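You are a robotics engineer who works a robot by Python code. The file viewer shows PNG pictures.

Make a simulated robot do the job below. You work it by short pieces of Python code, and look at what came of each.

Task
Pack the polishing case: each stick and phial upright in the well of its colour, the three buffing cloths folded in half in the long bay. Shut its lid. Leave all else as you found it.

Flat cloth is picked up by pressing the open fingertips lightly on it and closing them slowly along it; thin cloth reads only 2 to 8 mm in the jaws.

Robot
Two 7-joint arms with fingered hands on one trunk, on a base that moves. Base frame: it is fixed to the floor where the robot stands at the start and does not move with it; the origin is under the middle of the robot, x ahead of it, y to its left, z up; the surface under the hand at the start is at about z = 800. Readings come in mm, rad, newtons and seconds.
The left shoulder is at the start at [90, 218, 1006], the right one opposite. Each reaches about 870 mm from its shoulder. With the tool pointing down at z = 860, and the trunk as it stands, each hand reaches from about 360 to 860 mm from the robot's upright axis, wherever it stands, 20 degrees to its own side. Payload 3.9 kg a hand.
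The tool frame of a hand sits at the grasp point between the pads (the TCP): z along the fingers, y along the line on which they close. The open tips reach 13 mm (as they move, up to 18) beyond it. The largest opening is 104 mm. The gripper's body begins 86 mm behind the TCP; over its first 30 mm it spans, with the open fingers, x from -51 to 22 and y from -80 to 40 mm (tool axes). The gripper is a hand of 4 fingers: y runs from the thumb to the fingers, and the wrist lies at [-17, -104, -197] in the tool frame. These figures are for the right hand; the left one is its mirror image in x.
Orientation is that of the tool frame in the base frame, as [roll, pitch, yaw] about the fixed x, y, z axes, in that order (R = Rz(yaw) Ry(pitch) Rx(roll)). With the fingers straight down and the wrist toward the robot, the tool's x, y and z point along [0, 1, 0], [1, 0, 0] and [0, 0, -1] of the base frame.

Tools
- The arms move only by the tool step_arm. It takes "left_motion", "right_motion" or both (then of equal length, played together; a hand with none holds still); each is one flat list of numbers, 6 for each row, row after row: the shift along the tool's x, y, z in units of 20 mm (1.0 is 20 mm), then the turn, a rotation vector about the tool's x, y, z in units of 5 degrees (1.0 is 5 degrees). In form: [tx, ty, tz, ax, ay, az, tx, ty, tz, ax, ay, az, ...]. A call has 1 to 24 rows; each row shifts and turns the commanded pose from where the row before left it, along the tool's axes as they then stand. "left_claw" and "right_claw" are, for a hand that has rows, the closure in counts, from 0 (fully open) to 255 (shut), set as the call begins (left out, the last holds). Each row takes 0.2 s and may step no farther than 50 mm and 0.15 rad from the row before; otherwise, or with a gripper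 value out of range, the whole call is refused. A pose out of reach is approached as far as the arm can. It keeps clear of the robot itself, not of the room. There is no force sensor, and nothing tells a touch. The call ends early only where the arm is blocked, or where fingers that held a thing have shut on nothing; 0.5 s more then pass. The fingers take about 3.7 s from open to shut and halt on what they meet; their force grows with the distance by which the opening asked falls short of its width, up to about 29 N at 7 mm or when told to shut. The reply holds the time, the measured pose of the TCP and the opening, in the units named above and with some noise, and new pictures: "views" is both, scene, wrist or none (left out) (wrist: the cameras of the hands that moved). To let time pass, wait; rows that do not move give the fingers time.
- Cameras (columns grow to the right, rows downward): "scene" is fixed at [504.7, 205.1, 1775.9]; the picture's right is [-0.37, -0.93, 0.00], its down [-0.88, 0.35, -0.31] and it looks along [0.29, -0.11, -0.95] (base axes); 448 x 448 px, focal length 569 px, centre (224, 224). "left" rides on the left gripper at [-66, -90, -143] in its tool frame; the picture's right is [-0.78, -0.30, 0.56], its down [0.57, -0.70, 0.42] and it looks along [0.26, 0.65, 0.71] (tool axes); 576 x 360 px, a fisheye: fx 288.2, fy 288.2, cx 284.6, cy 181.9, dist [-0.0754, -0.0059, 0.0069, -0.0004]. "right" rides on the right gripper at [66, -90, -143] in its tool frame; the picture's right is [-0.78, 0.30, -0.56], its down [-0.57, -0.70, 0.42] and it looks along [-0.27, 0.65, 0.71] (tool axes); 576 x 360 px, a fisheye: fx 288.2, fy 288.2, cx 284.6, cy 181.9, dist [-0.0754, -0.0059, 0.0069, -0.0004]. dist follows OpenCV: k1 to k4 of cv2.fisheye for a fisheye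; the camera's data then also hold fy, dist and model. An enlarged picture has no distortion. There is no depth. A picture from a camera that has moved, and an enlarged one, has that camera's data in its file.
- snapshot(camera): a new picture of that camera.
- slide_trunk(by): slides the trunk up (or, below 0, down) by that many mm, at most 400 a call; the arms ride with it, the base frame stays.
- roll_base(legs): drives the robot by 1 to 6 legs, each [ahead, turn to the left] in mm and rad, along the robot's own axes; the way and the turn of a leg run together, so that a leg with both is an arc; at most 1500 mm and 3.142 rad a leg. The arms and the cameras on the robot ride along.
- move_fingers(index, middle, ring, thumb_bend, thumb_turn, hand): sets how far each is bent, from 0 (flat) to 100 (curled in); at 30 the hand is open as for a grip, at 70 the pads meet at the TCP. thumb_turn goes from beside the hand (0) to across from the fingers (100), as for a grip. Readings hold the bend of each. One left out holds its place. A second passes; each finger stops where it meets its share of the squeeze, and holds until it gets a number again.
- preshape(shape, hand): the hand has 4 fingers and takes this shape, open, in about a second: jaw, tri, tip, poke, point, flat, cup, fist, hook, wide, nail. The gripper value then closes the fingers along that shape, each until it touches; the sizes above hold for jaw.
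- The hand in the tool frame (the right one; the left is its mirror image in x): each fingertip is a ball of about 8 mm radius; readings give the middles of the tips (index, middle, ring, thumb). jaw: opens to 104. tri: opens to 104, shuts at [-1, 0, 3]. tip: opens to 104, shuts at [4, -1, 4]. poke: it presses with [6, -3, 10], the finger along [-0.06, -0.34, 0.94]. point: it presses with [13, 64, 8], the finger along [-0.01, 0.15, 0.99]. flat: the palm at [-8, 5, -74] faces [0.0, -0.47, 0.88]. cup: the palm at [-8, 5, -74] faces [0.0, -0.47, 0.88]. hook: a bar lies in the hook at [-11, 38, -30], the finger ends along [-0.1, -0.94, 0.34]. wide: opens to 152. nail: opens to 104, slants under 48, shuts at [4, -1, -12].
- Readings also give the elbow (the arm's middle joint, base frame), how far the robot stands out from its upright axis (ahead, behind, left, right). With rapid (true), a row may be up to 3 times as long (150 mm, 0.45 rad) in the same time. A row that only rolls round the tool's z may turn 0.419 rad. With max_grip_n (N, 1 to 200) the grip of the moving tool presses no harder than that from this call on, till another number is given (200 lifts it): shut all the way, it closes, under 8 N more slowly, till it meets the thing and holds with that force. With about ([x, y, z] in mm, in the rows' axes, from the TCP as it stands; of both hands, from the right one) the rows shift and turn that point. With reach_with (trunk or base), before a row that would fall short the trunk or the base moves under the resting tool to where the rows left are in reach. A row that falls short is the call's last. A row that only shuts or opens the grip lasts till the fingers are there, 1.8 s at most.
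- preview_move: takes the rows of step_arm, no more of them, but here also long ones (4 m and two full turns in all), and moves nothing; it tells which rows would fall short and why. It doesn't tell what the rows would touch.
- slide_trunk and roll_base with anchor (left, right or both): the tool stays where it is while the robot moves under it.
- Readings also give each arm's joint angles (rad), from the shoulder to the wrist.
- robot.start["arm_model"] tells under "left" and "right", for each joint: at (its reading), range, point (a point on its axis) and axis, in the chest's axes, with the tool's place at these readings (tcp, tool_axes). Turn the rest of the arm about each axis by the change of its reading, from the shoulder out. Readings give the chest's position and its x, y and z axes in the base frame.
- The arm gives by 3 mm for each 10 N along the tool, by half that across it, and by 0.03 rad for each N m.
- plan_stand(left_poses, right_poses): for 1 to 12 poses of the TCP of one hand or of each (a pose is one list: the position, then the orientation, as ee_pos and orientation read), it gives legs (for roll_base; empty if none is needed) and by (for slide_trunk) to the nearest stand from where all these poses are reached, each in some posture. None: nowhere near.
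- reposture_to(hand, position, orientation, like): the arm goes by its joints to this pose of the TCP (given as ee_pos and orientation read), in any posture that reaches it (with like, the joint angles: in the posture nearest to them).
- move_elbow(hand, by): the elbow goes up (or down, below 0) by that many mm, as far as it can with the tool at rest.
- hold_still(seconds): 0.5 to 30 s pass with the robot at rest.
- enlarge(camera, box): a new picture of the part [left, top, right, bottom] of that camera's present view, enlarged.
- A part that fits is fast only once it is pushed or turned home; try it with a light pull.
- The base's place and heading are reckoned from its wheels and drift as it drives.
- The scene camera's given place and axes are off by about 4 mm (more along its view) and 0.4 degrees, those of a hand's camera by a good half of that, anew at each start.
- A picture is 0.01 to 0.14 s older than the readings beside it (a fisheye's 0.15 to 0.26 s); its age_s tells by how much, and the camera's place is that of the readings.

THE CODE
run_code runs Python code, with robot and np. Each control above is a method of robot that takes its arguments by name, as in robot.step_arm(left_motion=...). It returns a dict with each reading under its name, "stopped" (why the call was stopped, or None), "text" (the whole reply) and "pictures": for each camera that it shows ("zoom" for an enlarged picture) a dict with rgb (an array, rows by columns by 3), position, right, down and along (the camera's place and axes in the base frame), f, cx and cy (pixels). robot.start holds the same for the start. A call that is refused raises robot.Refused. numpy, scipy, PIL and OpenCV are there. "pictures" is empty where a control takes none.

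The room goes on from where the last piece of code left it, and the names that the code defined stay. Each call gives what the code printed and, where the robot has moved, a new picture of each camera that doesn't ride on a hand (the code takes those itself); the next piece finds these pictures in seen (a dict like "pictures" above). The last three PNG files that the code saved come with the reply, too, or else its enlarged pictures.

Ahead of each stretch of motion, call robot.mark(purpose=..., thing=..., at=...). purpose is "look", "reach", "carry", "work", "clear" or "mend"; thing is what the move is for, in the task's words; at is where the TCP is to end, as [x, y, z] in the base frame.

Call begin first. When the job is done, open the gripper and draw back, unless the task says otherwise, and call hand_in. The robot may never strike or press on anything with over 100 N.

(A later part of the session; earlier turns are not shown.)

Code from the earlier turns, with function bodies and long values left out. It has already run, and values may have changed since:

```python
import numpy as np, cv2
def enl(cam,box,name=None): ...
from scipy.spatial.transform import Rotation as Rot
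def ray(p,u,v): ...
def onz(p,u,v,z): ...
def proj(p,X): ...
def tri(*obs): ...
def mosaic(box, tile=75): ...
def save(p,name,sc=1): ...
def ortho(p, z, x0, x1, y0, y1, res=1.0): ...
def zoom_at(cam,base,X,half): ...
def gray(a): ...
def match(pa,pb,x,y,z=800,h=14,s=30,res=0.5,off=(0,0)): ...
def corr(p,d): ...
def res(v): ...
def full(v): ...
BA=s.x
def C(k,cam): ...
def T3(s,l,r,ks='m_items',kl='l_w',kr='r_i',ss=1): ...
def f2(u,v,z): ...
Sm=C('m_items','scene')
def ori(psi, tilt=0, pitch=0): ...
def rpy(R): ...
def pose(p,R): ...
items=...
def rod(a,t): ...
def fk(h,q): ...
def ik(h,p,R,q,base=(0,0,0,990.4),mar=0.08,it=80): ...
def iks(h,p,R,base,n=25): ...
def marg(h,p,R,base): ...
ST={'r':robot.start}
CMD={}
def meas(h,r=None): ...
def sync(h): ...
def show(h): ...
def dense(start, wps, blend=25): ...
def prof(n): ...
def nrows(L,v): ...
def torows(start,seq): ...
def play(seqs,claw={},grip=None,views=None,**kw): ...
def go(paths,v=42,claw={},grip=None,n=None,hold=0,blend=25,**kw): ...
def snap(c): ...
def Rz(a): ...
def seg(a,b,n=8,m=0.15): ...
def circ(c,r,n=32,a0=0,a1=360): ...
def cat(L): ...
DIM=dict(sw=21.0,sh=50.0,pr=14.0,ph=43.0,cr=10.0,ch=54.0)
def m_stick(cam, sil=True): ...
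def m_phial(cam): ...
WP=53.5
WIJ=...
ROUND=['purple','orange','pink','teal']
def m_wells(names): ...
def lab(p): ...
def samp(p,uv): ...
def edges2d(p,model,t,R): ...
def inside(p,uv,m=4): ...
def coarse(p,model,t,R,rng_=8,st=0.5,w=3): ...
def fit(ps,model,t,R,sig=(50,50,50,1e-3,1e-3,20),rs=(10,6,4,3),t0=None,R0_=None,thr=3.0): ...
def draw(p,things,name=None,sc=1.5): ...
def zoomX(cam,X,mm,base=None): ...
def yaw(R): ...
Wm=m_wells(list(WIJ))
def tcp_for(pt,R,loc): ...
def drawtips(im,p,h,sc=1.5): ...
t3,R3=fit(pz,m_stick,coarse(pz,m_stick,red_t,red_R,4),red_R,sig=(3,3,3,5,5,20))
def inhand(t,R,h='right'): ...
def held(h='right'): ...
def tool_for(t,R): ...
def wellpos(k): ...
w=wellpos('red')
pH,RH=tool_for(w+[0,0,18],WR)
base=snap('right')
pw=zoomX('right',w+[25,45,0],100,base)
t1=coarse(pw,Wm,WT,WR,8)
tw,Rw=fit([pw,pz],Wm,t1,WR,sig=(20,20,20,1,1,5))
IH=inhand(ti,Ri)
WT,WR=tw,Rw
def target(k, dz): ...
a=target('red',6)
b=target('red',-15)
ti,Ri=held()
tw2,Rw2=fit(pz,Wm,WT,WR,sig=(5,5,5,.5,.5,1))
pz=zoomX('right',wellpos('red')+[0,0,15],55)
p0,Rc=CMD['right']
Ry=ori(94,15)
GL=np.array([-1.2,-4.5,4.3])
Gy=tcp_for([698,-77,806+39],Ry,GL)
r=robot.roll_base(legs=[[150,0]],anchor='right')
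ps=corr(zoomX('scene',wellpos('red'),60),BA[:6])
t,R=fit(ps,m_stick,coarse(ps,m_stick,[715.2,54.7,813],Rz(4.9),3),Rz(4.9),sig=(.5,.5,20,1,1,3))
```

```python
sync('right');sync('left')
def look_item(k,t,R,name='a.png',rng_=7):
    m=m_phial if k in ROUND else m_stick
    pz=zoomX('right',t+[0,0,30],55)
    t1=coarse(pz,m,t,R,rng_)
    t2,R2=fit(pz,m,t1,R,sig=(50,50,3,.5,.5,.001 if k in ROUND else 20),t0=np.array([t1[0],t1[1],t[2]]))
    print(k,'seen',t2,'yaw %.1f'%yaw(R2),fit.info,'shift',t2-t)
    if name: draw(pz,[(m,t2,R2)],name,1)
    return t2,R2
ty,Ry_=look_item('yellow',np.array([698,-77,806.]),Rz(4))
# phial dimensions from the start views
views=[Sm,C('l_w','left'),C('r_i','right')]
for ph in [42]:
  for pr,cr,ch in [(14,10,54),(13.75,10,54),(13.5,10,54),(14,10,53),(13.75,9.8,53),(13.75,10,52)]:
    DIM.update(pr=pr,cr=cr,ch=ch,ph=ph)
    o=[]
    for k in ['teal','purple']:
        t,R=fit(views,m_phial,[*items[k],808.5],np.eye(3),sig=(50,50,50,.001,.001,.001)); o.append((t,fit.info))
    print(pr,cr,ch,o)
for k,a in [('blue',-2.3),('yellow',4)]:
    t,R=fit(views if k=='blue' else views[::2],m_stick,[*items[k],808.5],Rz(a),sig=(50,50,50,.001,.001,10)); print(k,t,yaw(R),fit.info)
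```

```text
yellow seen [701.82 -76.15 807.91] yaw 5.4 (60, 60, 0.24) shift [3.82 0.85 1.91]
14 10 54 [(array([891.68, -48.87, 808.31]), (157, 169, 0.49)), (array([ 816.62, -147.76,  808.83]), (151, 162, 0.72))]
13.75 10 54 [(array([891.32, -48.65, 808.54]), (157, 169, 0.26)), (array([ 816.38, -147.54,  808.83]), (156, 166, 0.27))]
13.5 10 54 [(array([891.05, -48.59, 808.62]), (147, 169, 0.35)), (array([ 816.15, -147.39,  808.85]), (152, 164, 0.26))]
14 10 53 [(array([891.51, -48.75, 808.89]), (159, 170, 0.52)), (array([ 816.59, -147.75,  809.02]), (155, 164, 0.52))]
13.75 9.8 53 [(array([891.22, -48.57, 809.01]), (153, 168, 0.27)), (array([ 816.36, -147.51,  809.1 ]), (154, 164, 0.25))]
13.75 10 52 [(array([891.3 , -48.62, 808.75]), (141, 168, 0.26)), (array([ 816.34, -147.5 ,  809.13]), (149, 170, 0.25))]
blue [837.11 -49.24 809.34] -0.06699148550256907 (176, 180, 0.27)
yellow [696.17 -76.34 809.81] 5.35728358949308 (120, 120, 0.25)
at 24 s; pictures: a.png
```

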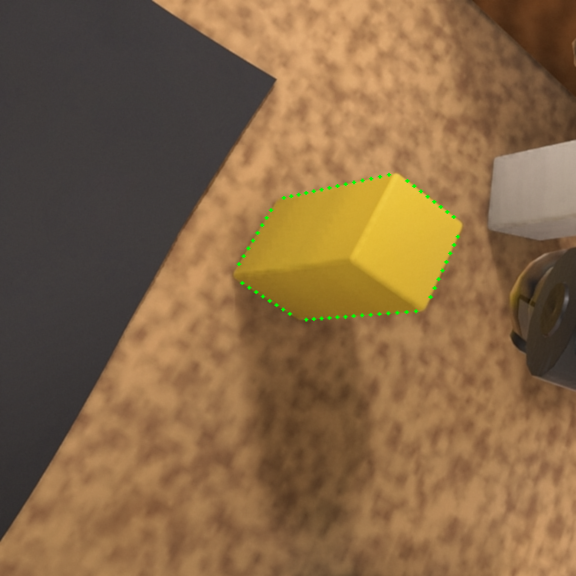

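```python
DIM.update(pr=13.65,cr=10,ch=53.5,ph=42)
def mdl(k): return m_phial if k in ROUND else m_stick
def nm(k): return k+(' phial' if k in ROUND else ' stick')
def gh(k): return 34 if k in ROUND else 39
def grasp(k,t,R,psi,tilt=15,claw=None,n=None,gl=None,name='a.png'):
    global IH
    Rg=ori(psi,tilt); G=tcp_for(t+[0,0,gh(k)],Rg,GL if gl is None else gl)
    robot.mark(purpose='reach',thing=nm(k),at=list(map(float,G)))
    go({'right':[(G+[0,0,28],Rg),(G,Rg)]},v=16,n=n,claw={'right':claw},blend=8)
    r=play({'right':[CMD['right']]*2},claw={'right':255},grip=10); print(r['right_fingertips'])
    pz=zoomX('right',t+[0,0,30],50); m=mdl(k)
    t3,R3=fit(pz,m,coarse(pz,m,t,R,5),R,sig=(5,5,1,4,4,.001 if k in ROUND else 10),t0=t); IH=inhand(t3,R3)
    print('held',t3,'moved',t3-t,'tilt',R3[:2,2]*57.3,'yaw %.1f'%yaw(R3),fit.info,IH[0])
    draw(pz,[(m,t3,R3)],name,1)
    return r['right_width']
def carry(k,psi=95,dz=16,via=None,name='b.png',lift=75):
    global IH,WT,WR
    w=wellpos(k); p0,Rc=CMD['right']; Ri=held()[1]
    cur=np.degrees(np.arctan2(Rc[1,1],Rc[0,1])); Rw=Rz(psi-cur)@Ri
    if k in ROUND: Rt=Rot.from_rotvec(np.cross(Rw[:,2],WR[:,2])).as_matrix()@Rw
    else: Rt=min([WR@Rz(a) for a in (0,90,180,270)],key=lambda Q:Rot.from_matrix(Q@Rw.T).magnitude())
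    pH,RH=tool_for(w+[0,0,dz],Rt)
    robot.mark(purpose='carry',thing=nm(k),at=list(map(float,pH-[0,0,dz+15])))
    up=p0+[0,0,lift]; ov=np.array([pH[0],pH[1],max(up[2],pH[2]+28)])
    go({'right':[(up,Rc)]+(via or [])+[(ov,RH),(pH,RH)]},hold=2,blend=16,v=36)
    return lookwell(k,name)
def lookwell(k,name='b.png'):
    global IH,WT,WR
    w=wellpos(k);m=mdl(k)
    base=snap('right'); pz=zoomX('right',w+[0,0,25],55,base); pw=zoomX('right',(w+WT)/2+[-10,-10,0],100,base)
    old=IH[0]
    ti,Ri=fit(pz,m,*held(),sig=(1,1,1,4,4,.001 if k in ROUND else 5)); IH=inhand(ti,Ri); i1=fit.info
    print('item tilt',Ri[:2,2]*57.3,'yaw %.1f'%yaw(Ri),i1,'slip',IH[0]-old)
    t1=coarse(pw,Wm,WT,WR,7)
    tw,Rw=fit([pw,pz],Wm,t1,WR,sig=(20,20,3,.5,.5,2)); print('wells',tw,'shift',tw-WT,np.degrees(Rot.from_matrix(Rw).as_rotvec()),fit.info)
    WT,WR=tw,Rw; print('item-well',ti-wellpos(k))
    draw(pz,[(m,ti,Ri),(Wm,tw,Rw)],name,1.3)
wd=grasp('yellow',ty,Ry_,95.4,claw=147)
assert 12<wd<24
carry('yellow')
```

```text
right t 25.6 pos [699.7 -71.7 851.4] err [0.56 0.19 0.65] rot [-0.19 -0.09 -0.09] w 41.1 q [ 0.99  1.04 -0.69  2.01  1.67 -1.22 -0.68] elbow [439.2, -423.9, 953.1]  
right t 27.7 pos [699.7 -71.7 851.2] err [0.56 0.19 0.45] rot [-0.2  -0.03 -0.09] w 15.9 q [ 0.99  1.04 -0.69  2.    1.67 -1.22 -0.68] elbow [439.2, -423.9, 953.1]  
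[[8.3, 14.2, 4.7], [-10.8, 15.0, 4.1], [-29.5, -6.5, -60.6], [-1.6, -18.7, 2.4]]
held [703.34 -78.18 807.75] moved [ 1.51 -2.03 -0.16] tilt [-0.97  1.32] yaw 6.4 (43, 47, 0.22) [ 8.34 -6.64 42.77]
right t 30.6 pos [708.3 168.5 895.6] err [-0.2   1.23 -0.07] rot [-0.    0.05  0.21] w 15.0 q [ 1.42  0.46 -0.95  1.6   1.44 -1.15 -0.34] elbow [530.2, -246.0, 988.0]  
item tilt [-0.11 -0.89] yaw 5.3 (41, 45, 0.21) slip [ 0.2  -0.09  0.11]
wells [769.53 116.68 834.19] shift [ 0.36  3.69 -1.9 ] [ 0.16 -0.56  4.8 ] (270, 282, 0.49)
item-well [-0.58 -2.35 18.  ]
at 31 s; pictures: scene, a.png, b.png
```

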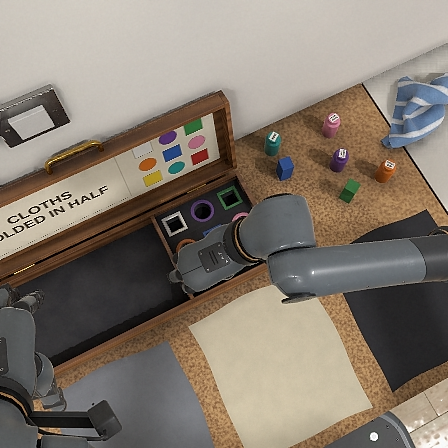

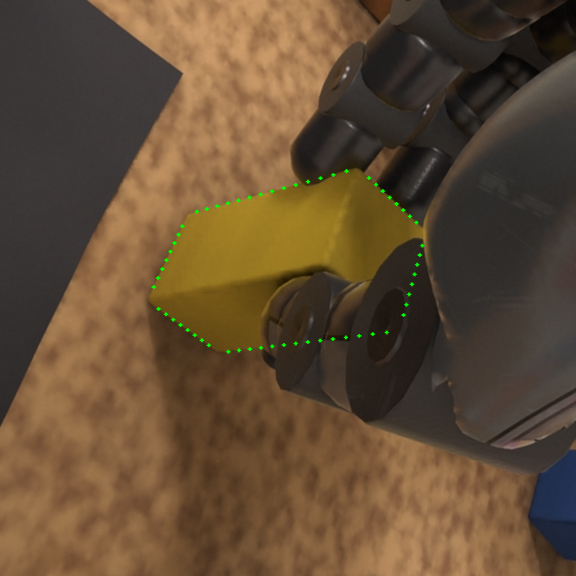

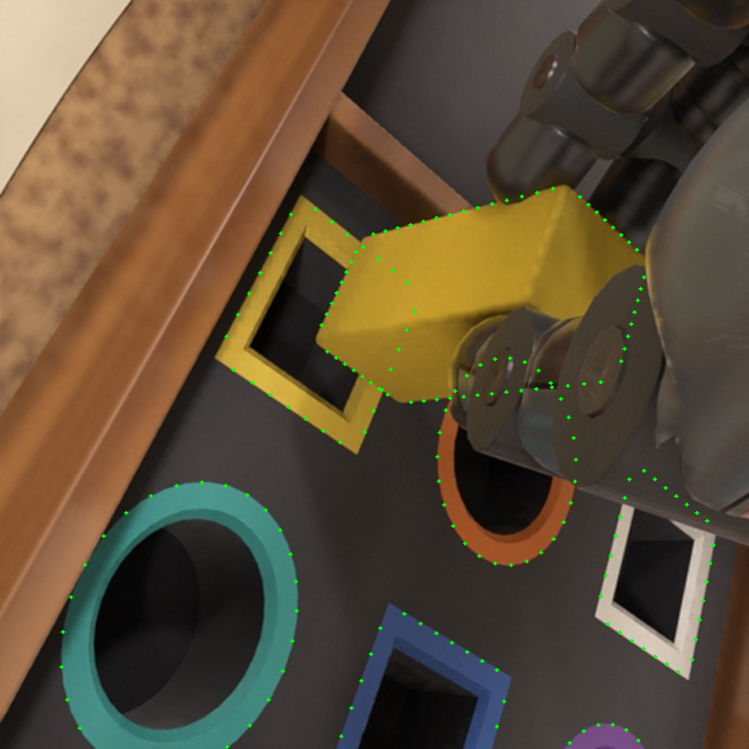

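```python
def place(k,depth=15,claw=None,name='a.png'):
    a=target(k,6);b=target(k,-depth)
    r=go({'right':[a,b]},v=8,blend=4)
    p,_=meas('right'); 
    assert p[2]-CMD['right'][0][2]<2.5
    robot.mark(purpose='clear',thing=nm(k),at=list(map(float,CMD['right'][0]+[0,0,40])))
    r=play({'right':[CMD['right']]*2},claw={'right':claw or (163 if k in ROUND else 176)})
    if name: save(zoomX('right',wellpos(k)+[0,0,15],55),name)
OFF=np.array([5.5,0.5,0])
def approach(k,psi,tilt=15,claw=147,yaw0=0,dz=42,name='b.png',lift=60):
    t=np.array([*items[k],807.5])+OFF; Rg=ori(psi,tilt); G=tcp_for(t+[0,0,gh(k)],Rg,GL)
    robot.mark(purpose='reach',thing=nm(k),at=list(map(float,G)))
    p0,Rc=CMD['right']; up=p0+[0,0,lift]
    go({'right':[(up,Rc),(np.array([G[0],G[1],max(up[2],G[2]+dz+15)]),Rg),(G+[0,0,dz],Rg)]},claw={'right':claw},hold=2,blend=22)
    return look_item(k,t,Rz(yaw0),name)
place('yellow')
tw_,Rw_=approach('white',116.6,claw=160,yaw0=26.6)
save(zoomX('right',tw_+[0,20,45],80),'c.png',1.3)
```

```text
right t 32.4 pos [709.1 170.6 862.9] err [0.15 0.36 0.31] rot [-0.01  0.22  0.25] w 14.4 q [ 1.37  0.45 -1.    1.61  1.38 -1.11 -0.33] elbow [527.8, -245.8, 972.9]  
right t 34.0 pos [709.2 170.7 862.9] err [0.25 0.46 0.31] rot [-0.    0.11  0.25] w 30.3 q [ 1.37  0.45 -1.    1.61  1.38 -1.11 -0.33] elbow [527.8, -245.8, 972.9]  
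right t 36.3 pos [748.5 -15.5 892.3] err [-0.15  0.19 -0.04] rot [-0.02 -0.02  0.01] w 35.8 q [ 1.25  0.73 -0.71  1.52  1.84 -1.48 -1.1 ] elbow [505.0, -334.9, 973.2]  
white seen [753.93 -17.46 807.17] yaw 27.4 (60, 60, 0.22) shift [ 1.23  1.24 -0.33]
at 36 s; pictures: scene, a.png, b.png, c.png
```

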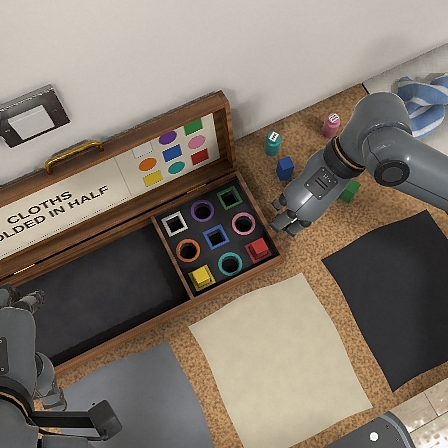

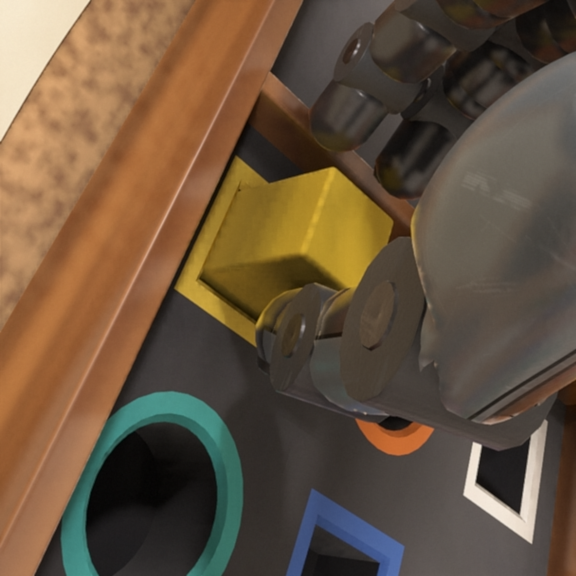

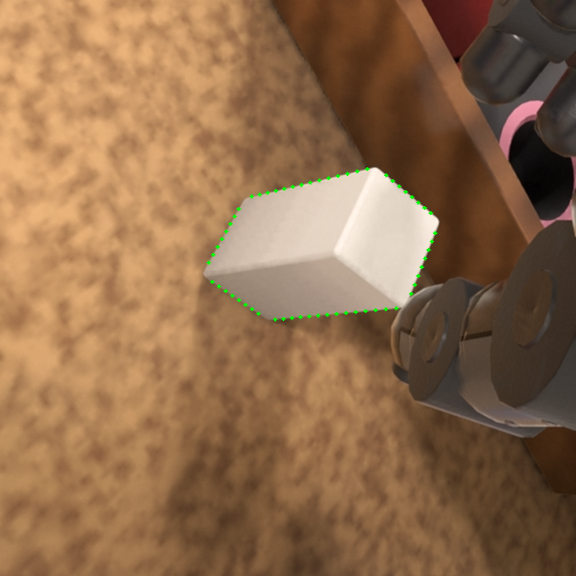

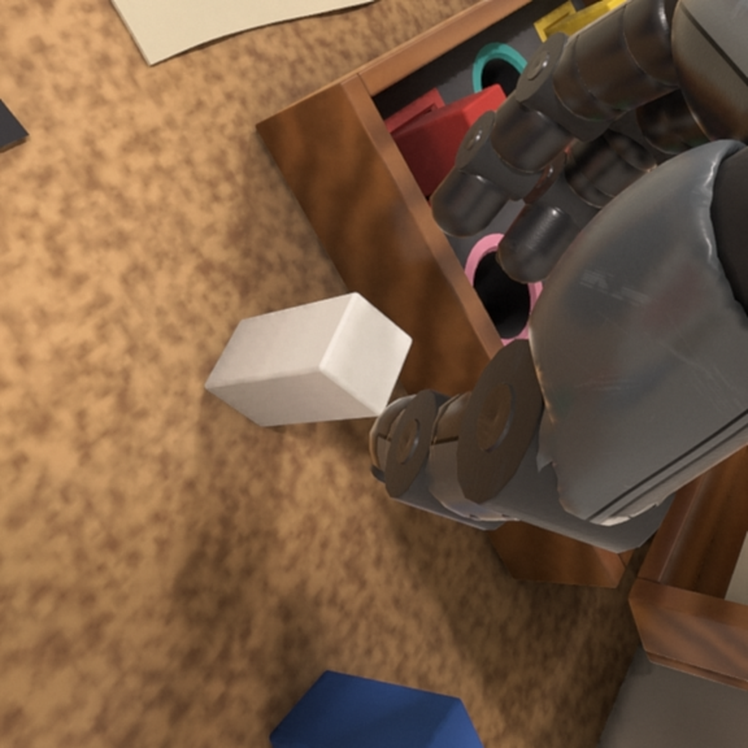

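```python
wd=grasp('white',tw_,Rw_,117.2,gl=[-1.2,-4.0,4.3])
assert 12<wd<24
carry('white')
save(zoomX('left',wellpos('white')+[0,0,60],130),'c.png',1.3)
```

```text
right t 37.6 pos [750.9 -14.5 850.6] err [0.82 0.44 0.59] rot [-0.01 -0.02 -0.13] w 35.8 q [ 1.2   0.72 -0.76  1.53  1.81 -1.42 -1.15] elbow [501.0, -337.1, 956.9]  
right t 39.5 pos [750.7 -15.1 850.1] err [ 0.62 -0.16  0.09] rot [-0.01 -0.02 -0.19] w 14.6 q [ 1.2   0.73 -0.76  1.53  1.81 -1.42 -1.15] elbow [501.1, -338.0, 956.2]  
[[7.9, 15.9, 5.0], [-10.6, 16.8, 4.6], [-30.0, -6.8, -60.9], [-0.7, -18.1, 2.1]]
held [754.03 -18.11 807.16] moved [ 0.1  -0.65 -0.01] tilt [-0.51  0.54] yaw 29.6 (42, 48, 0.24) [ 9.58 -4.18 41.89]
right t 42.4 pos [816.9 178.1 894. ] err [0.53 0.17 0.16] rot [-0.16  0.06  0.  ] w 14.4 q [ 1.58  0.2  -0.91  0.92  1.53 -1.17 -0.73] elbow [526.0, -159.0, 1014.0]  
item tilt [-0.66  0.38] yaw 4.4 (44, 50, 0.27) slip [-0.11 -0.49  0.03]
wells [770.48 116.4  834.05] shift [ 0.95 -0.28 -0.14] [ 0.19 -0.3   4.77] (286, 295, 0.45)
item-well [-0.36 -0.14 16.51]
at 42 s; pictures: scene, a.png, b.png, c.png
```

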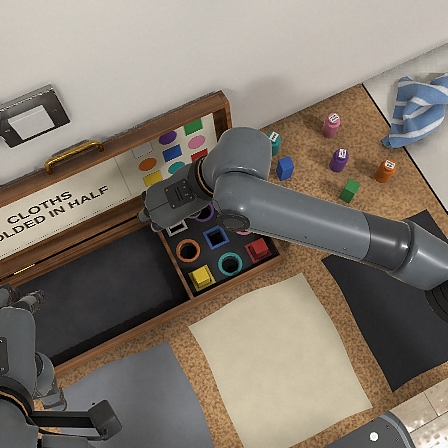

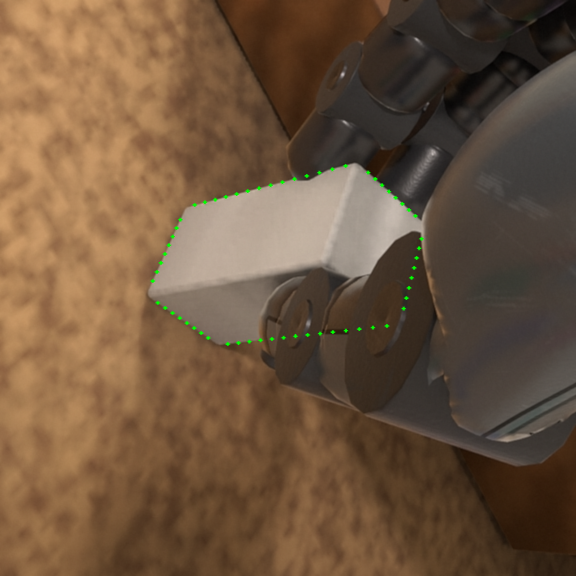

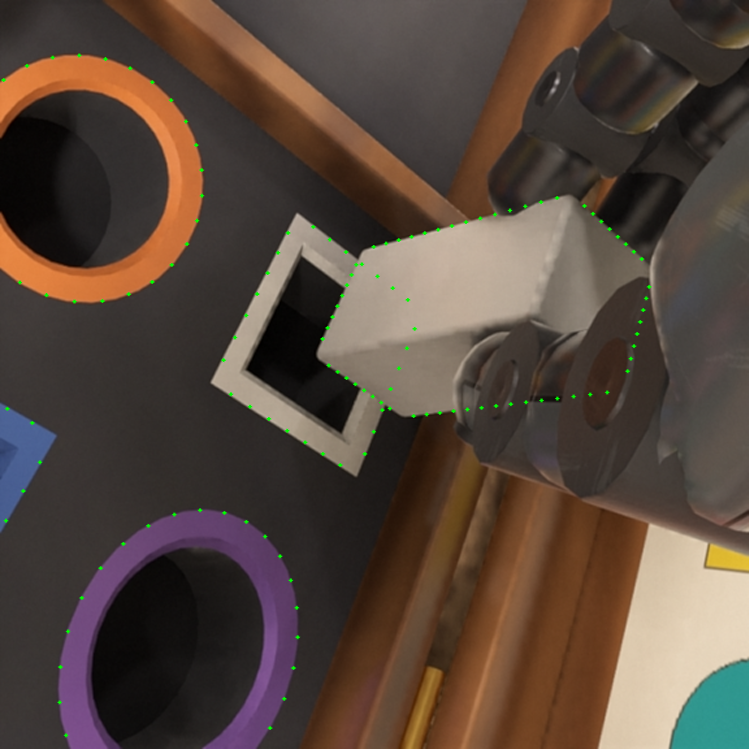

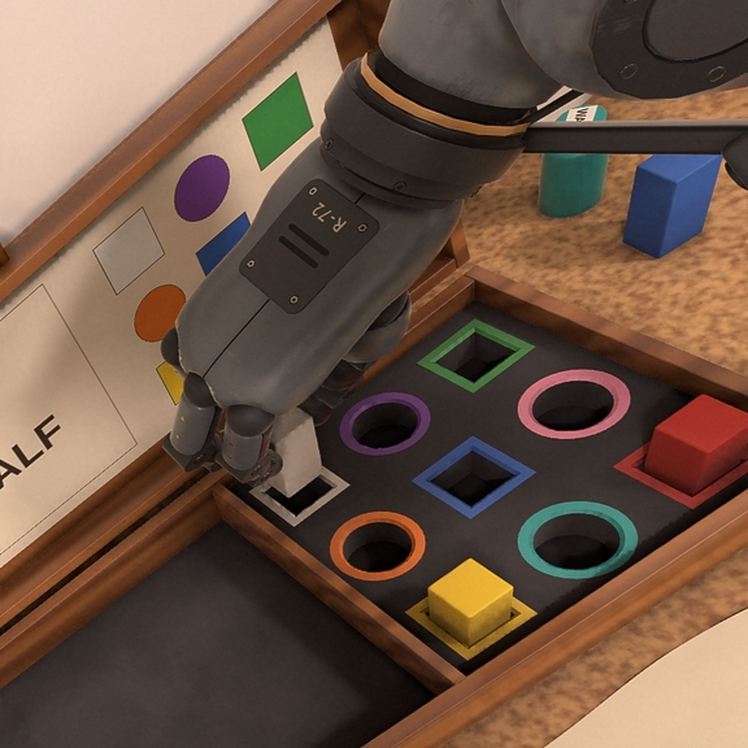

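```python
place('white',name=None)
OFF=np.array([6.5,1.2,0])
t,R=approach('green',125.1,claw=150,yaw0=35.1,name=None)
assert fit.info[0]>50
wd=grasp('green',t,R,yaw(R)+90)
assert 12<wd<24
carry('green')
save(zoomX('left',wellpos('green')+[0,0,60],130),'c.png',1.3)
```

```text
right t 43.8 pos [817.3 177.9 862.8] err [0.24 0.23 0.41] rot [-0.14  0.    0.14] w 14.3 q [ 1.53  0.2  -0.94  0.94  1.54 -1.12 -0.75] elbow [527.1, -164.1, 999.9]  
right t 45.5 pos [817.4 178.1 863. ] err [0.34 0.43 0.61] rot [-0.14 -0.11  0.14] w 33.1 q [ 1.53  0.2  -0.94  0.94  1.54 -1.12 -0.75] elbow [527.1, -164.1, 999.9]  
right t 48.4 pos [ 757.7 -135.1  892.8] err [ 0.65 -0.48  0.46] rot [ 0.14 -0.26  0.16] w 42.2 q [ 1.19  0.88 -0.62  1.41  1.98 -1.7  -1.43] elbow [483.0, -377.0, 978.2]  
green seen [ 764.02 -138.7   806.87] yaw 35.0 (60, 60, 0.25) shift [ 2.52 -1.7  -0.63]
right t 49.7 pos [ 759.9 -135.8  849.8] err [0.32 0.52 0.09] rot [ 0.11 -0.22  0.28] w 42.2 q [ 1.12  0.87 -0.64  1.43  1.94 -1.65 -1.48] elbow [478.1, -379.2, 957.9]  
right t 51.7 pos [ 760.1 -135.9  850. ] err [0.52 0.42 0.29] rot [ 0.11 -0.22  0.16] w 16.9 q [ 1.12  0.87 -0.64  1.42  1.94 -1.65 -1.48] elbow [478.1, -379.2, 957.9]  
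[[8.4, 13.8, 4.2], [-10.6, 14.3, 3.2], [-30.3, -6.6, -60.3], [-0.5, -19.6, 2.3]]
held [ 764.7  -139.85  806.69] moved [ 0.67 -1.15 -0.18] tilt [0.04 0.65] yaw 34.1 (44, 49, 0.27) [ 9.96 -5.85 42.18]
right t 54.6 pos [825.2  73.3 894.1] err [-0.48  0.64  0.56] rot [-0.12  0.03  0.07] w 17.2 q [ 1.43  0.46 -0.85  1.18  1.6  -1.26 -0.84] elbow [530.1, -247.1, 995.7]  
item tilt [-1.14 -0.25] yaw 4.8 (39, 43, 0.17) slip [-0.89 -0.62  0.07]
wells [770.93 116.11 835.49] shift [ 0.45 -0.29  1.44] [ 0.28 -0.41  4.8 ] (301, 306, 0.46)
item-well [-0.03  0.28 15.28]
at 55 s; pictures: scene, a.png, b.png, c.png
```

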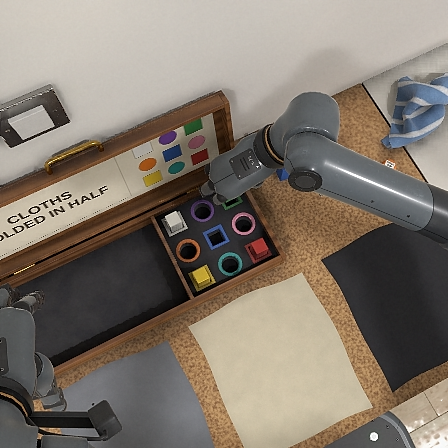

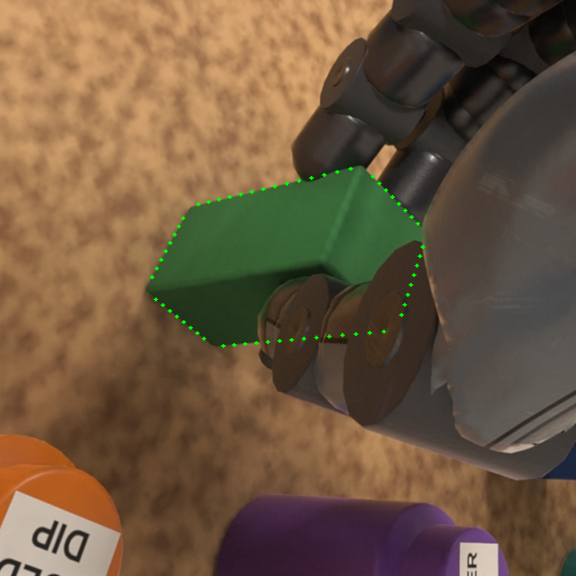

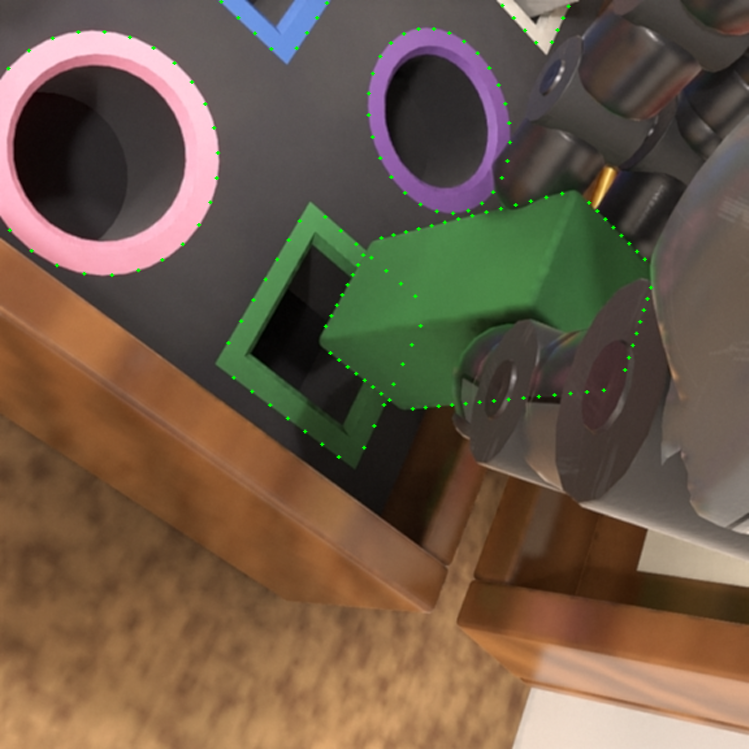

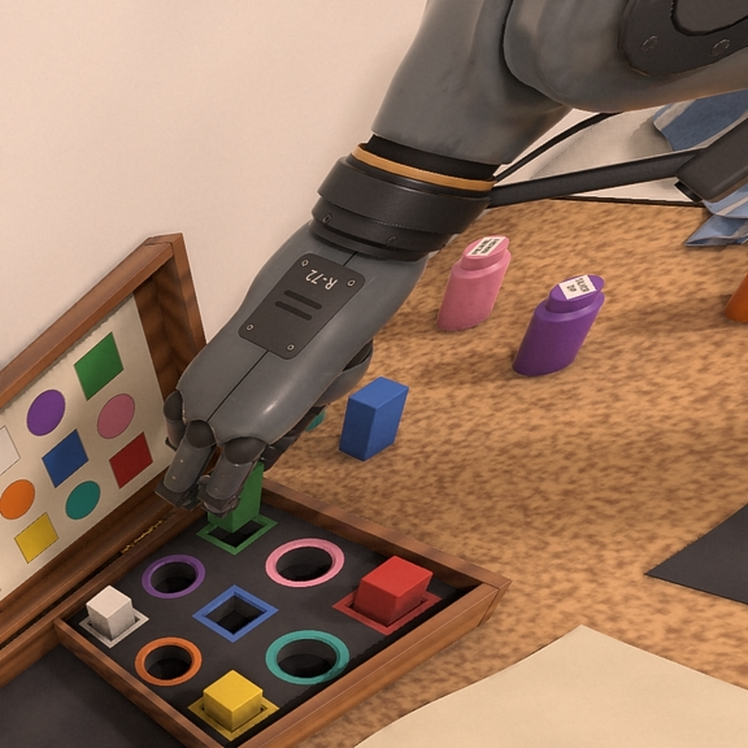

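```python
place('green',name=None)
OFF=np.array([7.5,0.5,0])
t,R=approach('blue',90,claw=150,yaw0=0,name=None,tilt=15)
assert fit.info[0]>50
save(zoomX('right',t+[30,0,40],80),'c.png',1.2)
wd=grasp('blue',t,R,yaw(R)+90)
assert 12<wd<24
carry('blue')
```

```text
right t 56.3 pos [826.7  72.4 863.6] err [ 0.33 -0.03  0.29] rot [-0.05 -0.19 -0.03] w 17.2 q [ 1.4   0.46 -0.88  1.18  1.6  -1.21 -0.85] elbow [529.0, -250.1, 985.0]  
right t 57.7 pos [826.8  72.7 863.5] err [0.43 0.27 0.19] rot [-0.05 -0.19 -0.03] w 31.9 q [ 1.4   0.46 -0.88  1.19  1.6  -1.21 -0.85] elbow [529.0, -250.1, 985.0]  
right t 59.6 pos [843.2 -44.7 892.5] err [ 0.57 -0.3   0.16] rot [0.2  0.22 0.09] w 42.1 q [ 1.33  0.69 -0.79  1.28  1.65 -1.31 -0.87] elbow [514.1, -317.0, 990.0]  
blue seen [844.33 -47.42 807.32] yaw -1.5 (60, 60, 0.22) shift [-0.57  1.48 -0.18]
right t 60.8 pos [842.2 -42.3 850.5] err [0.02 0.56 0.33] rot [0.09 0.22 0.13] w 42.1 q [ 1.26  0.69 -0.81  1.33  1.6  -1.24 -0.85] elbow [509.1, -322.0, 968.0]  
right t 62.9 pos [842.2 -42.4 851. ] err [0.02 0.46 0.83] rot [0.09 0.22 0.13] w 16.5 q [ 1.26  0.69 -0.81  1.33  1.6  -1.24 -0.85] elbow [509.2, -322.1, 969.0]  
[[8.3, 14.5, 4.0], [-10.5, 13.1, 4.5], [-29.5, -6.9, -60.9], [-0.3, -19.7, 3.1]]
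held [843.36 -48.55 807.5 ] moved [-0.97 -1.14  0.18] tilt [1.35 0.15] yaw -6.1 (43, 48, 0.26) [ 9.84 -6.19 42.38]
right t 65.5 pos [767.1 121.5 894.8] err [-0.24  0.09 -0.17] rot [ 0.23 -0.18  0.15] w 16.1 q [ 1.41  0.48 -0.89  1.41  1.57 -1.21 -0.69] elbow [529.0, -253.0, 989.2]  
item tilt [-0.08 -0.58] yaw 5.5 (39, 44, 0.22) slip [ 0.34 -0.05  0.05]
wells [770.22 116.14 835.36] shift [-0.71  0.03 -0.13] [ 0.31 -0.39  4.88] (325, 351, 0.49)
item-well [ 0.32  0.15 15.81]
at 66 s; pictures: scene, c.png, a.png, b.png
```

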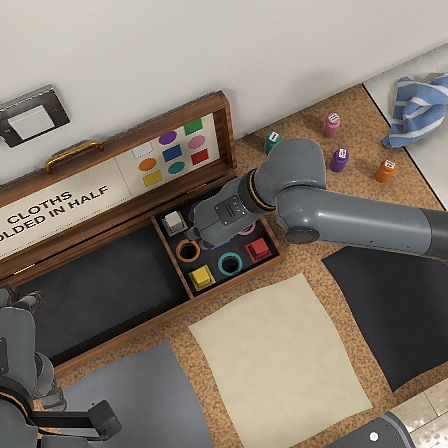

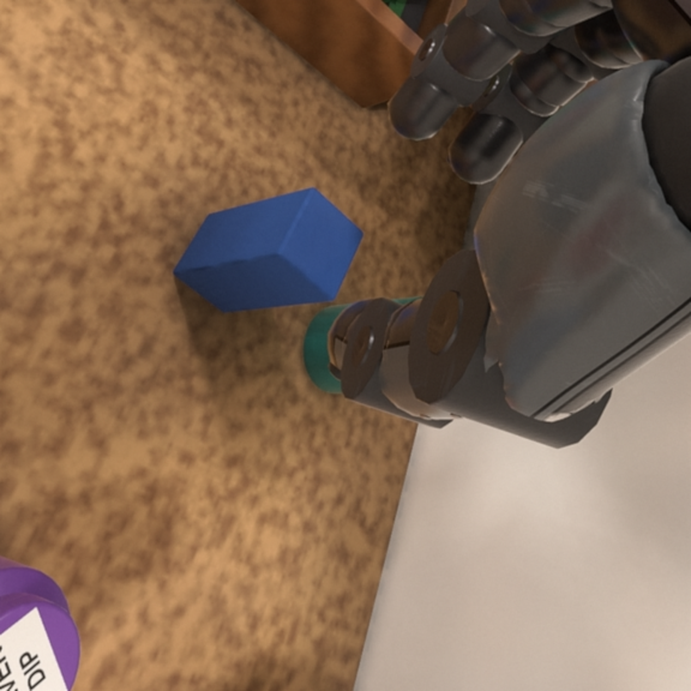

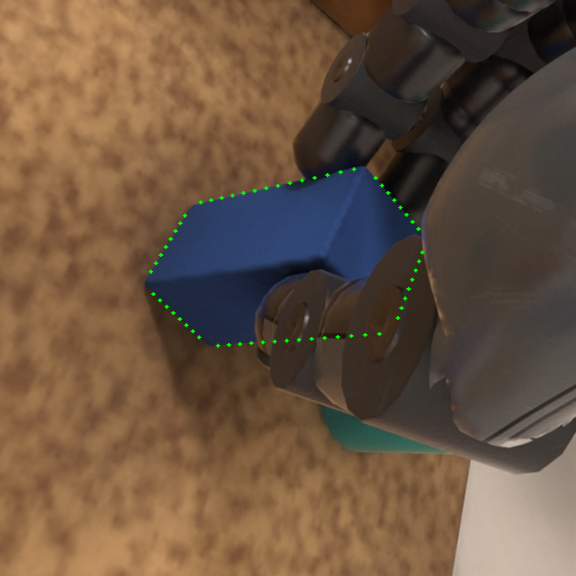

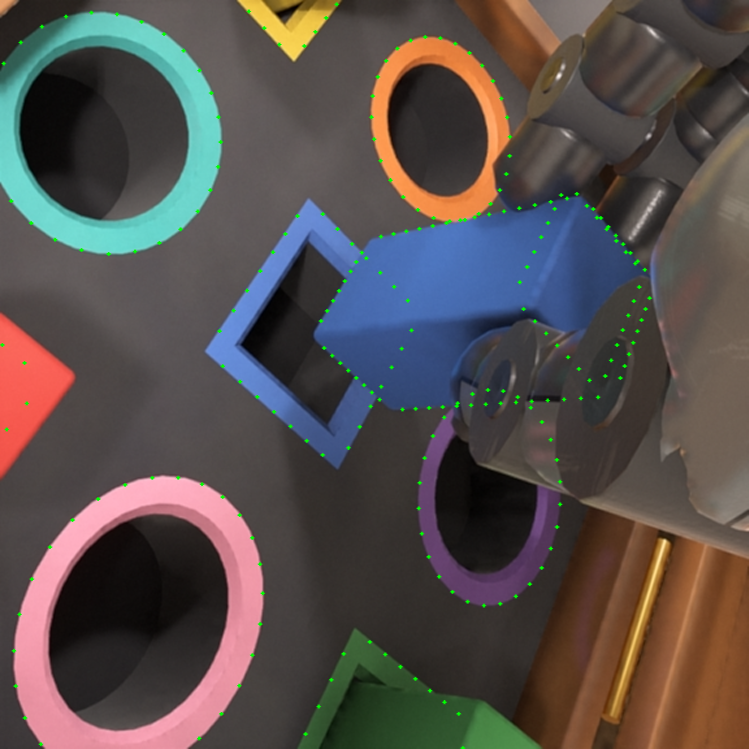

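```python
place('blue',depth=18,name=None)
t,R=approach('purple',95,claw=135,name='c.png',dz=48)
assert fit.info[0]>45
wd=grasp('purple',t,R,95)
assert 15<wd<32
carry('purple',lift=80)
```

```text
right t 67.2 pos [767.3 121.5 861.4] err [ 0.31 -0.1   0.28] rot [0.06 0.33 0.23] w 15.2 q [ 1.36  0.47 -0.92  1.43  1.53 -1.17 -0.68] elbow [527.0, -255.0, 973.2]  
right t 68.8 pos [767.4 121.5 861.7] err [ 0.41 -0.1   0.58] rot [0.06 0.33 0.23] w 30.8 q [ 1.36  0.47 -0.92  1.43  1.53 -1.17 -0.68] elbow [527.0, -255.0, 973.2]  
right t 71.5 pos [ 821.1 -143.4  893.3] err [-0.04 -0.68 -0.04] rot [ 0.1  -0.12  0.21] w 48.6 q [ 1.21  0.89 -0.68  1.38  1.78 -1.42 -1.05] elbow [483.1, -375.7, 982.0]  
purple seen [ 824.59 -146.34  805.9 ] yaw -0.0 (59, 61, 0.26) shift [ 0.79  0.66 -1.6 ]
right t 73.0 pos [ 822.5 -143.   844. ] err [ 0.57 -0.95  0.26] rot [ 0.03 -0.12  0.2 ] w 48.6 q [ 1.14  0.89 -0.72  1.4   1.76 -1.34 -1.09] elbow [478.1, -380.9, 963.2]  
right t 75.1 pos [ 822.6 -142.8  844.1] err [ 0.67 -0.75  0.36] rot [ 0.03 -0.12  0.2 ] w 17.6 q [ 1.14  0.89 -0.72  1.4   1.76 -1.34 -1.09] elbow [478.1, -380.9, 963.2]  
[[8.3, 15.8, 5.0], [-10.8, 16.3, 3.8], [-30.2, -6.8, -59.9], [-1.9, -20.9, 3.6]]
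held [ 826.41 -146.52  806.06] moved [ 1.82 -0.18  0.16] tilt [-2.83 -0.23] yaw -0.0 (38, 41, 0.34) [ 6.58 -4.06 37.62]
right t 78.5 pos [821.2 122.9 889.8] err [-0.15 -1.44 -0.11] rot [0.01 0.2  0.01] w 17.7 q [ 1.53  0.31 -0.88  0.98  1.62 -1.26 -0.82] elbow [531.0, -195.1, 1010.0]  
item tilt [ 0.72 -0.17] yaw 0.0 (36, 39, 0.26) slip [ 0.19  0.45 -0.42]
wells [769.87 115.47 834.9 ] shift [-0.35 -0.67 -0.46] [ 0.4  -0.08  4.8 ] (262, 291, 0.49)
item-well [-0.25 -0.27 16.99]
at 78 s; pictures: scene, c.png, a.png, b.png
```

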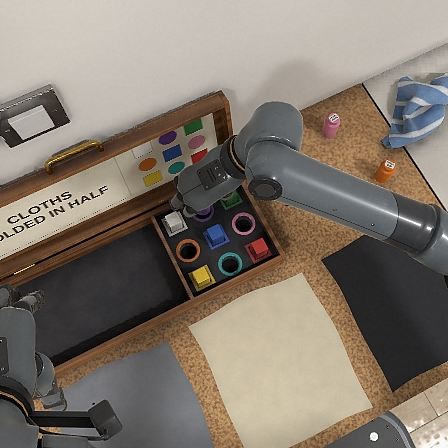

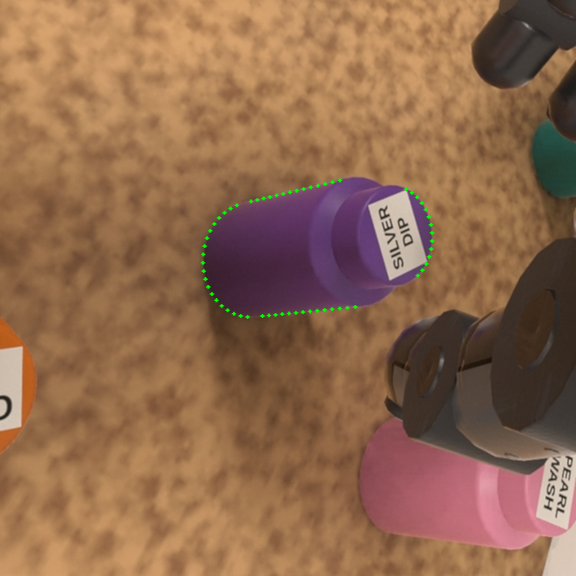

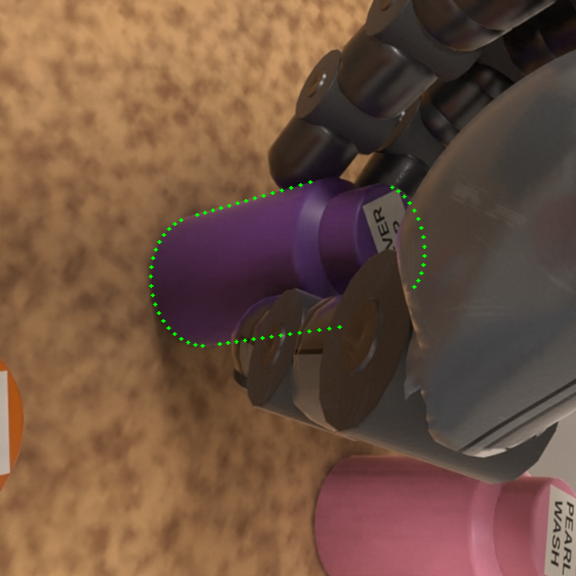

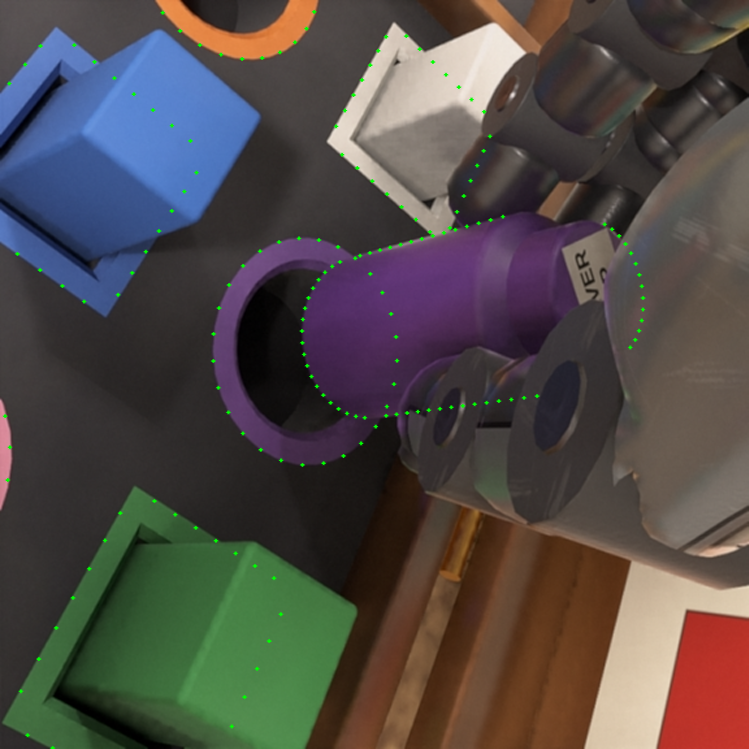

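```python
def m_phial(cam):
    r=DIM['pr'];a=np.degrees(np.arctan2(cam[1],cam[0]));d=np.hypot(*cam[:2]);b=np.degrees(np.arccos(min(r/d,1)))
    L=[circ((0,0,0),r,20,a-b+8,a+b)]
    for s_ in (1,-1):
        x,y=r*np.cos(np.radians(a+s_*b)),r*np.sin(np.radians(a+s_*b)); L.append(seg((x,y,0),(x,y,DIM['ph']),14,0.08))
    L.append(circ((0,0,DIM['ch']),DIM['cr'],30))
    return cat(L)
lookwell('purple','c.png')
place('purple',depth=14,claw=165)
OFF=np.array([8,1,0])
t,R=approach('orange',95,claw=135,dz=48)
```

```text
item tilt [1.36 0.05] yaw 0.0 (41, 47, 0.5) slip [ 0.11 -0.09 -0.14]
wells [769.94 115.41 835.05] shift [ 0.07 -0.06  0.14] [0.39 0.14 4.84] (271, 297, 0.48)
item-well [-0.45 -0.35 17.16]
right t 79.9 pos [821.2 124.4 858.8] err [ 0.24 -0.1   0.07] rot [-0.08 -0.    0.02] w 17.2 q [ 1.46  0.32 -0.9   1.04  1.58 -1.2  -0.82] elbow [531.0, -203.8, 989.0]  
right t 81.6 pos [821.2 124.2 859. ] err [ 0.24 -0.3   0.27] rot [-0.09  0.11  0.02] w 36.3 q [ 1.46  0.32 -0.9   1.04  1.58 -1.2  -0.82] elbow [531.0, -203.8, 989.0]  
right t 85.0 pos [ 772.3 -210.5  893.3] err [ 0.36 -0.98 -0.04] rot [-0.01  0.33  0.14] w 47.7 q [ 1.04  1.11 -0.56  1.59  1.89 -1.45 -1.07] elbow [434.0, -433.9, 978.0]  
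orange seen [ 774.92 -215.81  807.03] yaw -0.0 (68, 71, 0.54) shift [ 0.32 -2.01 -0.47]
at 85 s; pictures: scene, c.png, a.png, b.png
```

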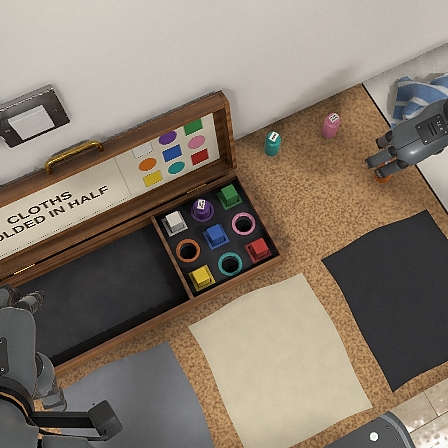

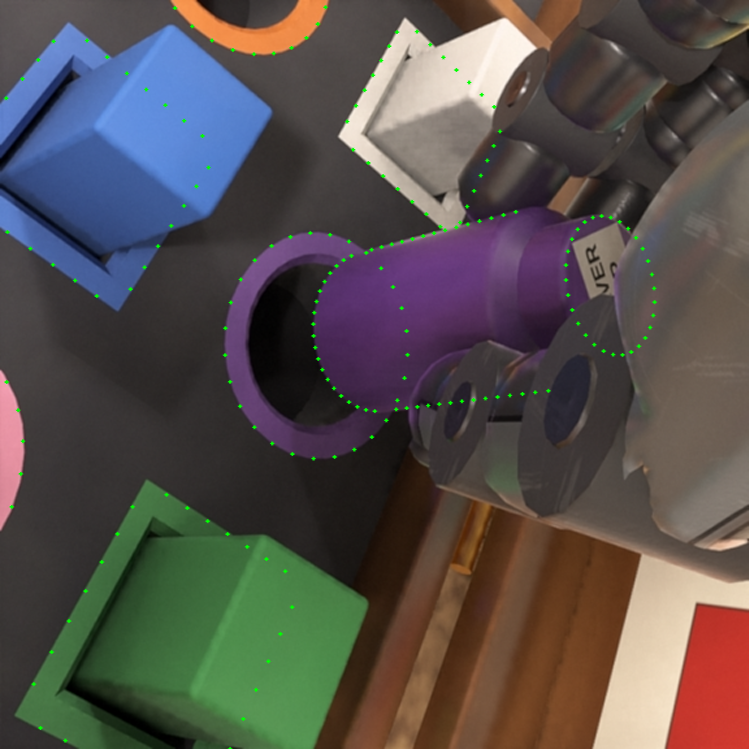

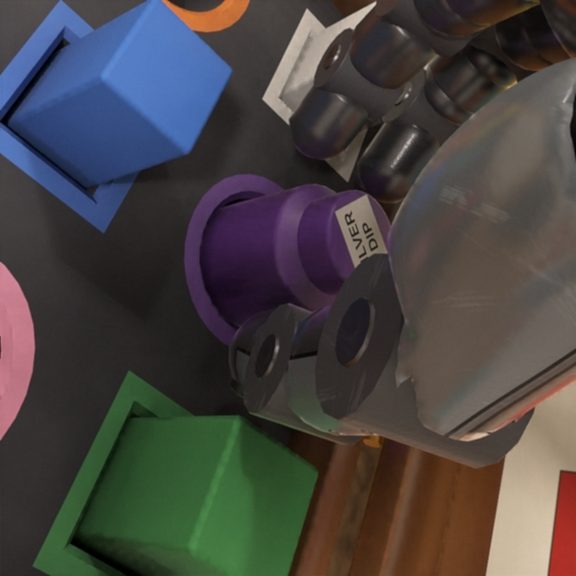

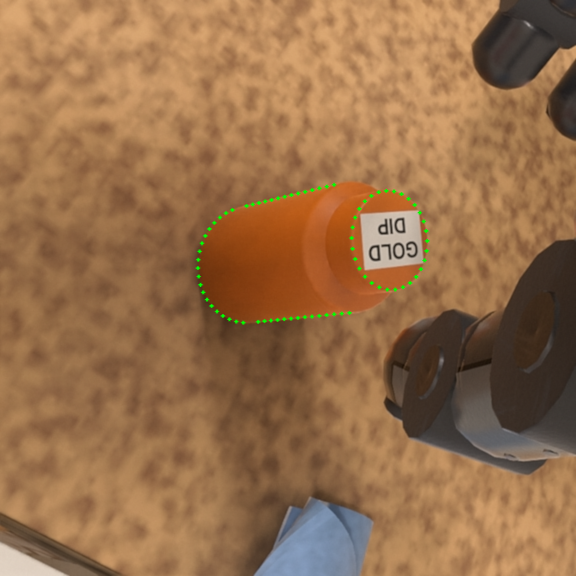

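```python
wd=grasp('orange',t,R,95)
assert 15<wd<32
carry('orange',lift=85)
```

```text
right t 86.5 pos [ 772.9 -212.4  844.8] err [ 0.64 -0.88 -0.07] rot [-0.01  0.39  0.14] w 47.7 q [ 0.97  1.11 -0.61  1.61  1.87 -1.36 -1.11] elbow [425.9, -439.0, 962.9]  
right t 88.8 pos [ 773.  -212.6  845.5] err [ 0.74 -1.08  0.63] rot [-0.01  0.39  0.14] w 20.4 q [ 0.97  1.12 -0.61  1.61  1.87 -1.36 -1.11] elbow [425.9, -439.0, 962.9]  
[[7.9, 17.7, 4.2], [-11.2, 17.3, 3.6], [-30.2, -6.7, -60.9], [-0.4, -19.0, 3.1]]
held [ 774.93 -215.32  807.32] moved [0.01 0.48 0.29] tilt [-1.69  1.44] yaw 0.0 (40, 51, 0.41) [ 8.01 -2.9  37.37]
right t 92.7 pos [764.2 169.5 889.1] err [-0.53 -0.73 -0.61] rot [-0.13  0.02  0.05] w 20.5 q [ 1.48  0.35 -0.93  1.27  1.55 -1.18 -0.59] elbow [532.1, -210.1, 996.1]  
item tilt [ 0.85 -0.52] yaw 0.1 (42, 55, 0.45) slip [-0.05  0.2  -0.2 ]
wells [769.67 116.69 834.4 ] shift [-0.27  1.28 -0.64] [ 0.19 -0.06  4.79] (257, 279, 0.48)
item-well [-0.33 -1.9  16.45]
at 93 s; pictures: scene, a.png, b.png
```

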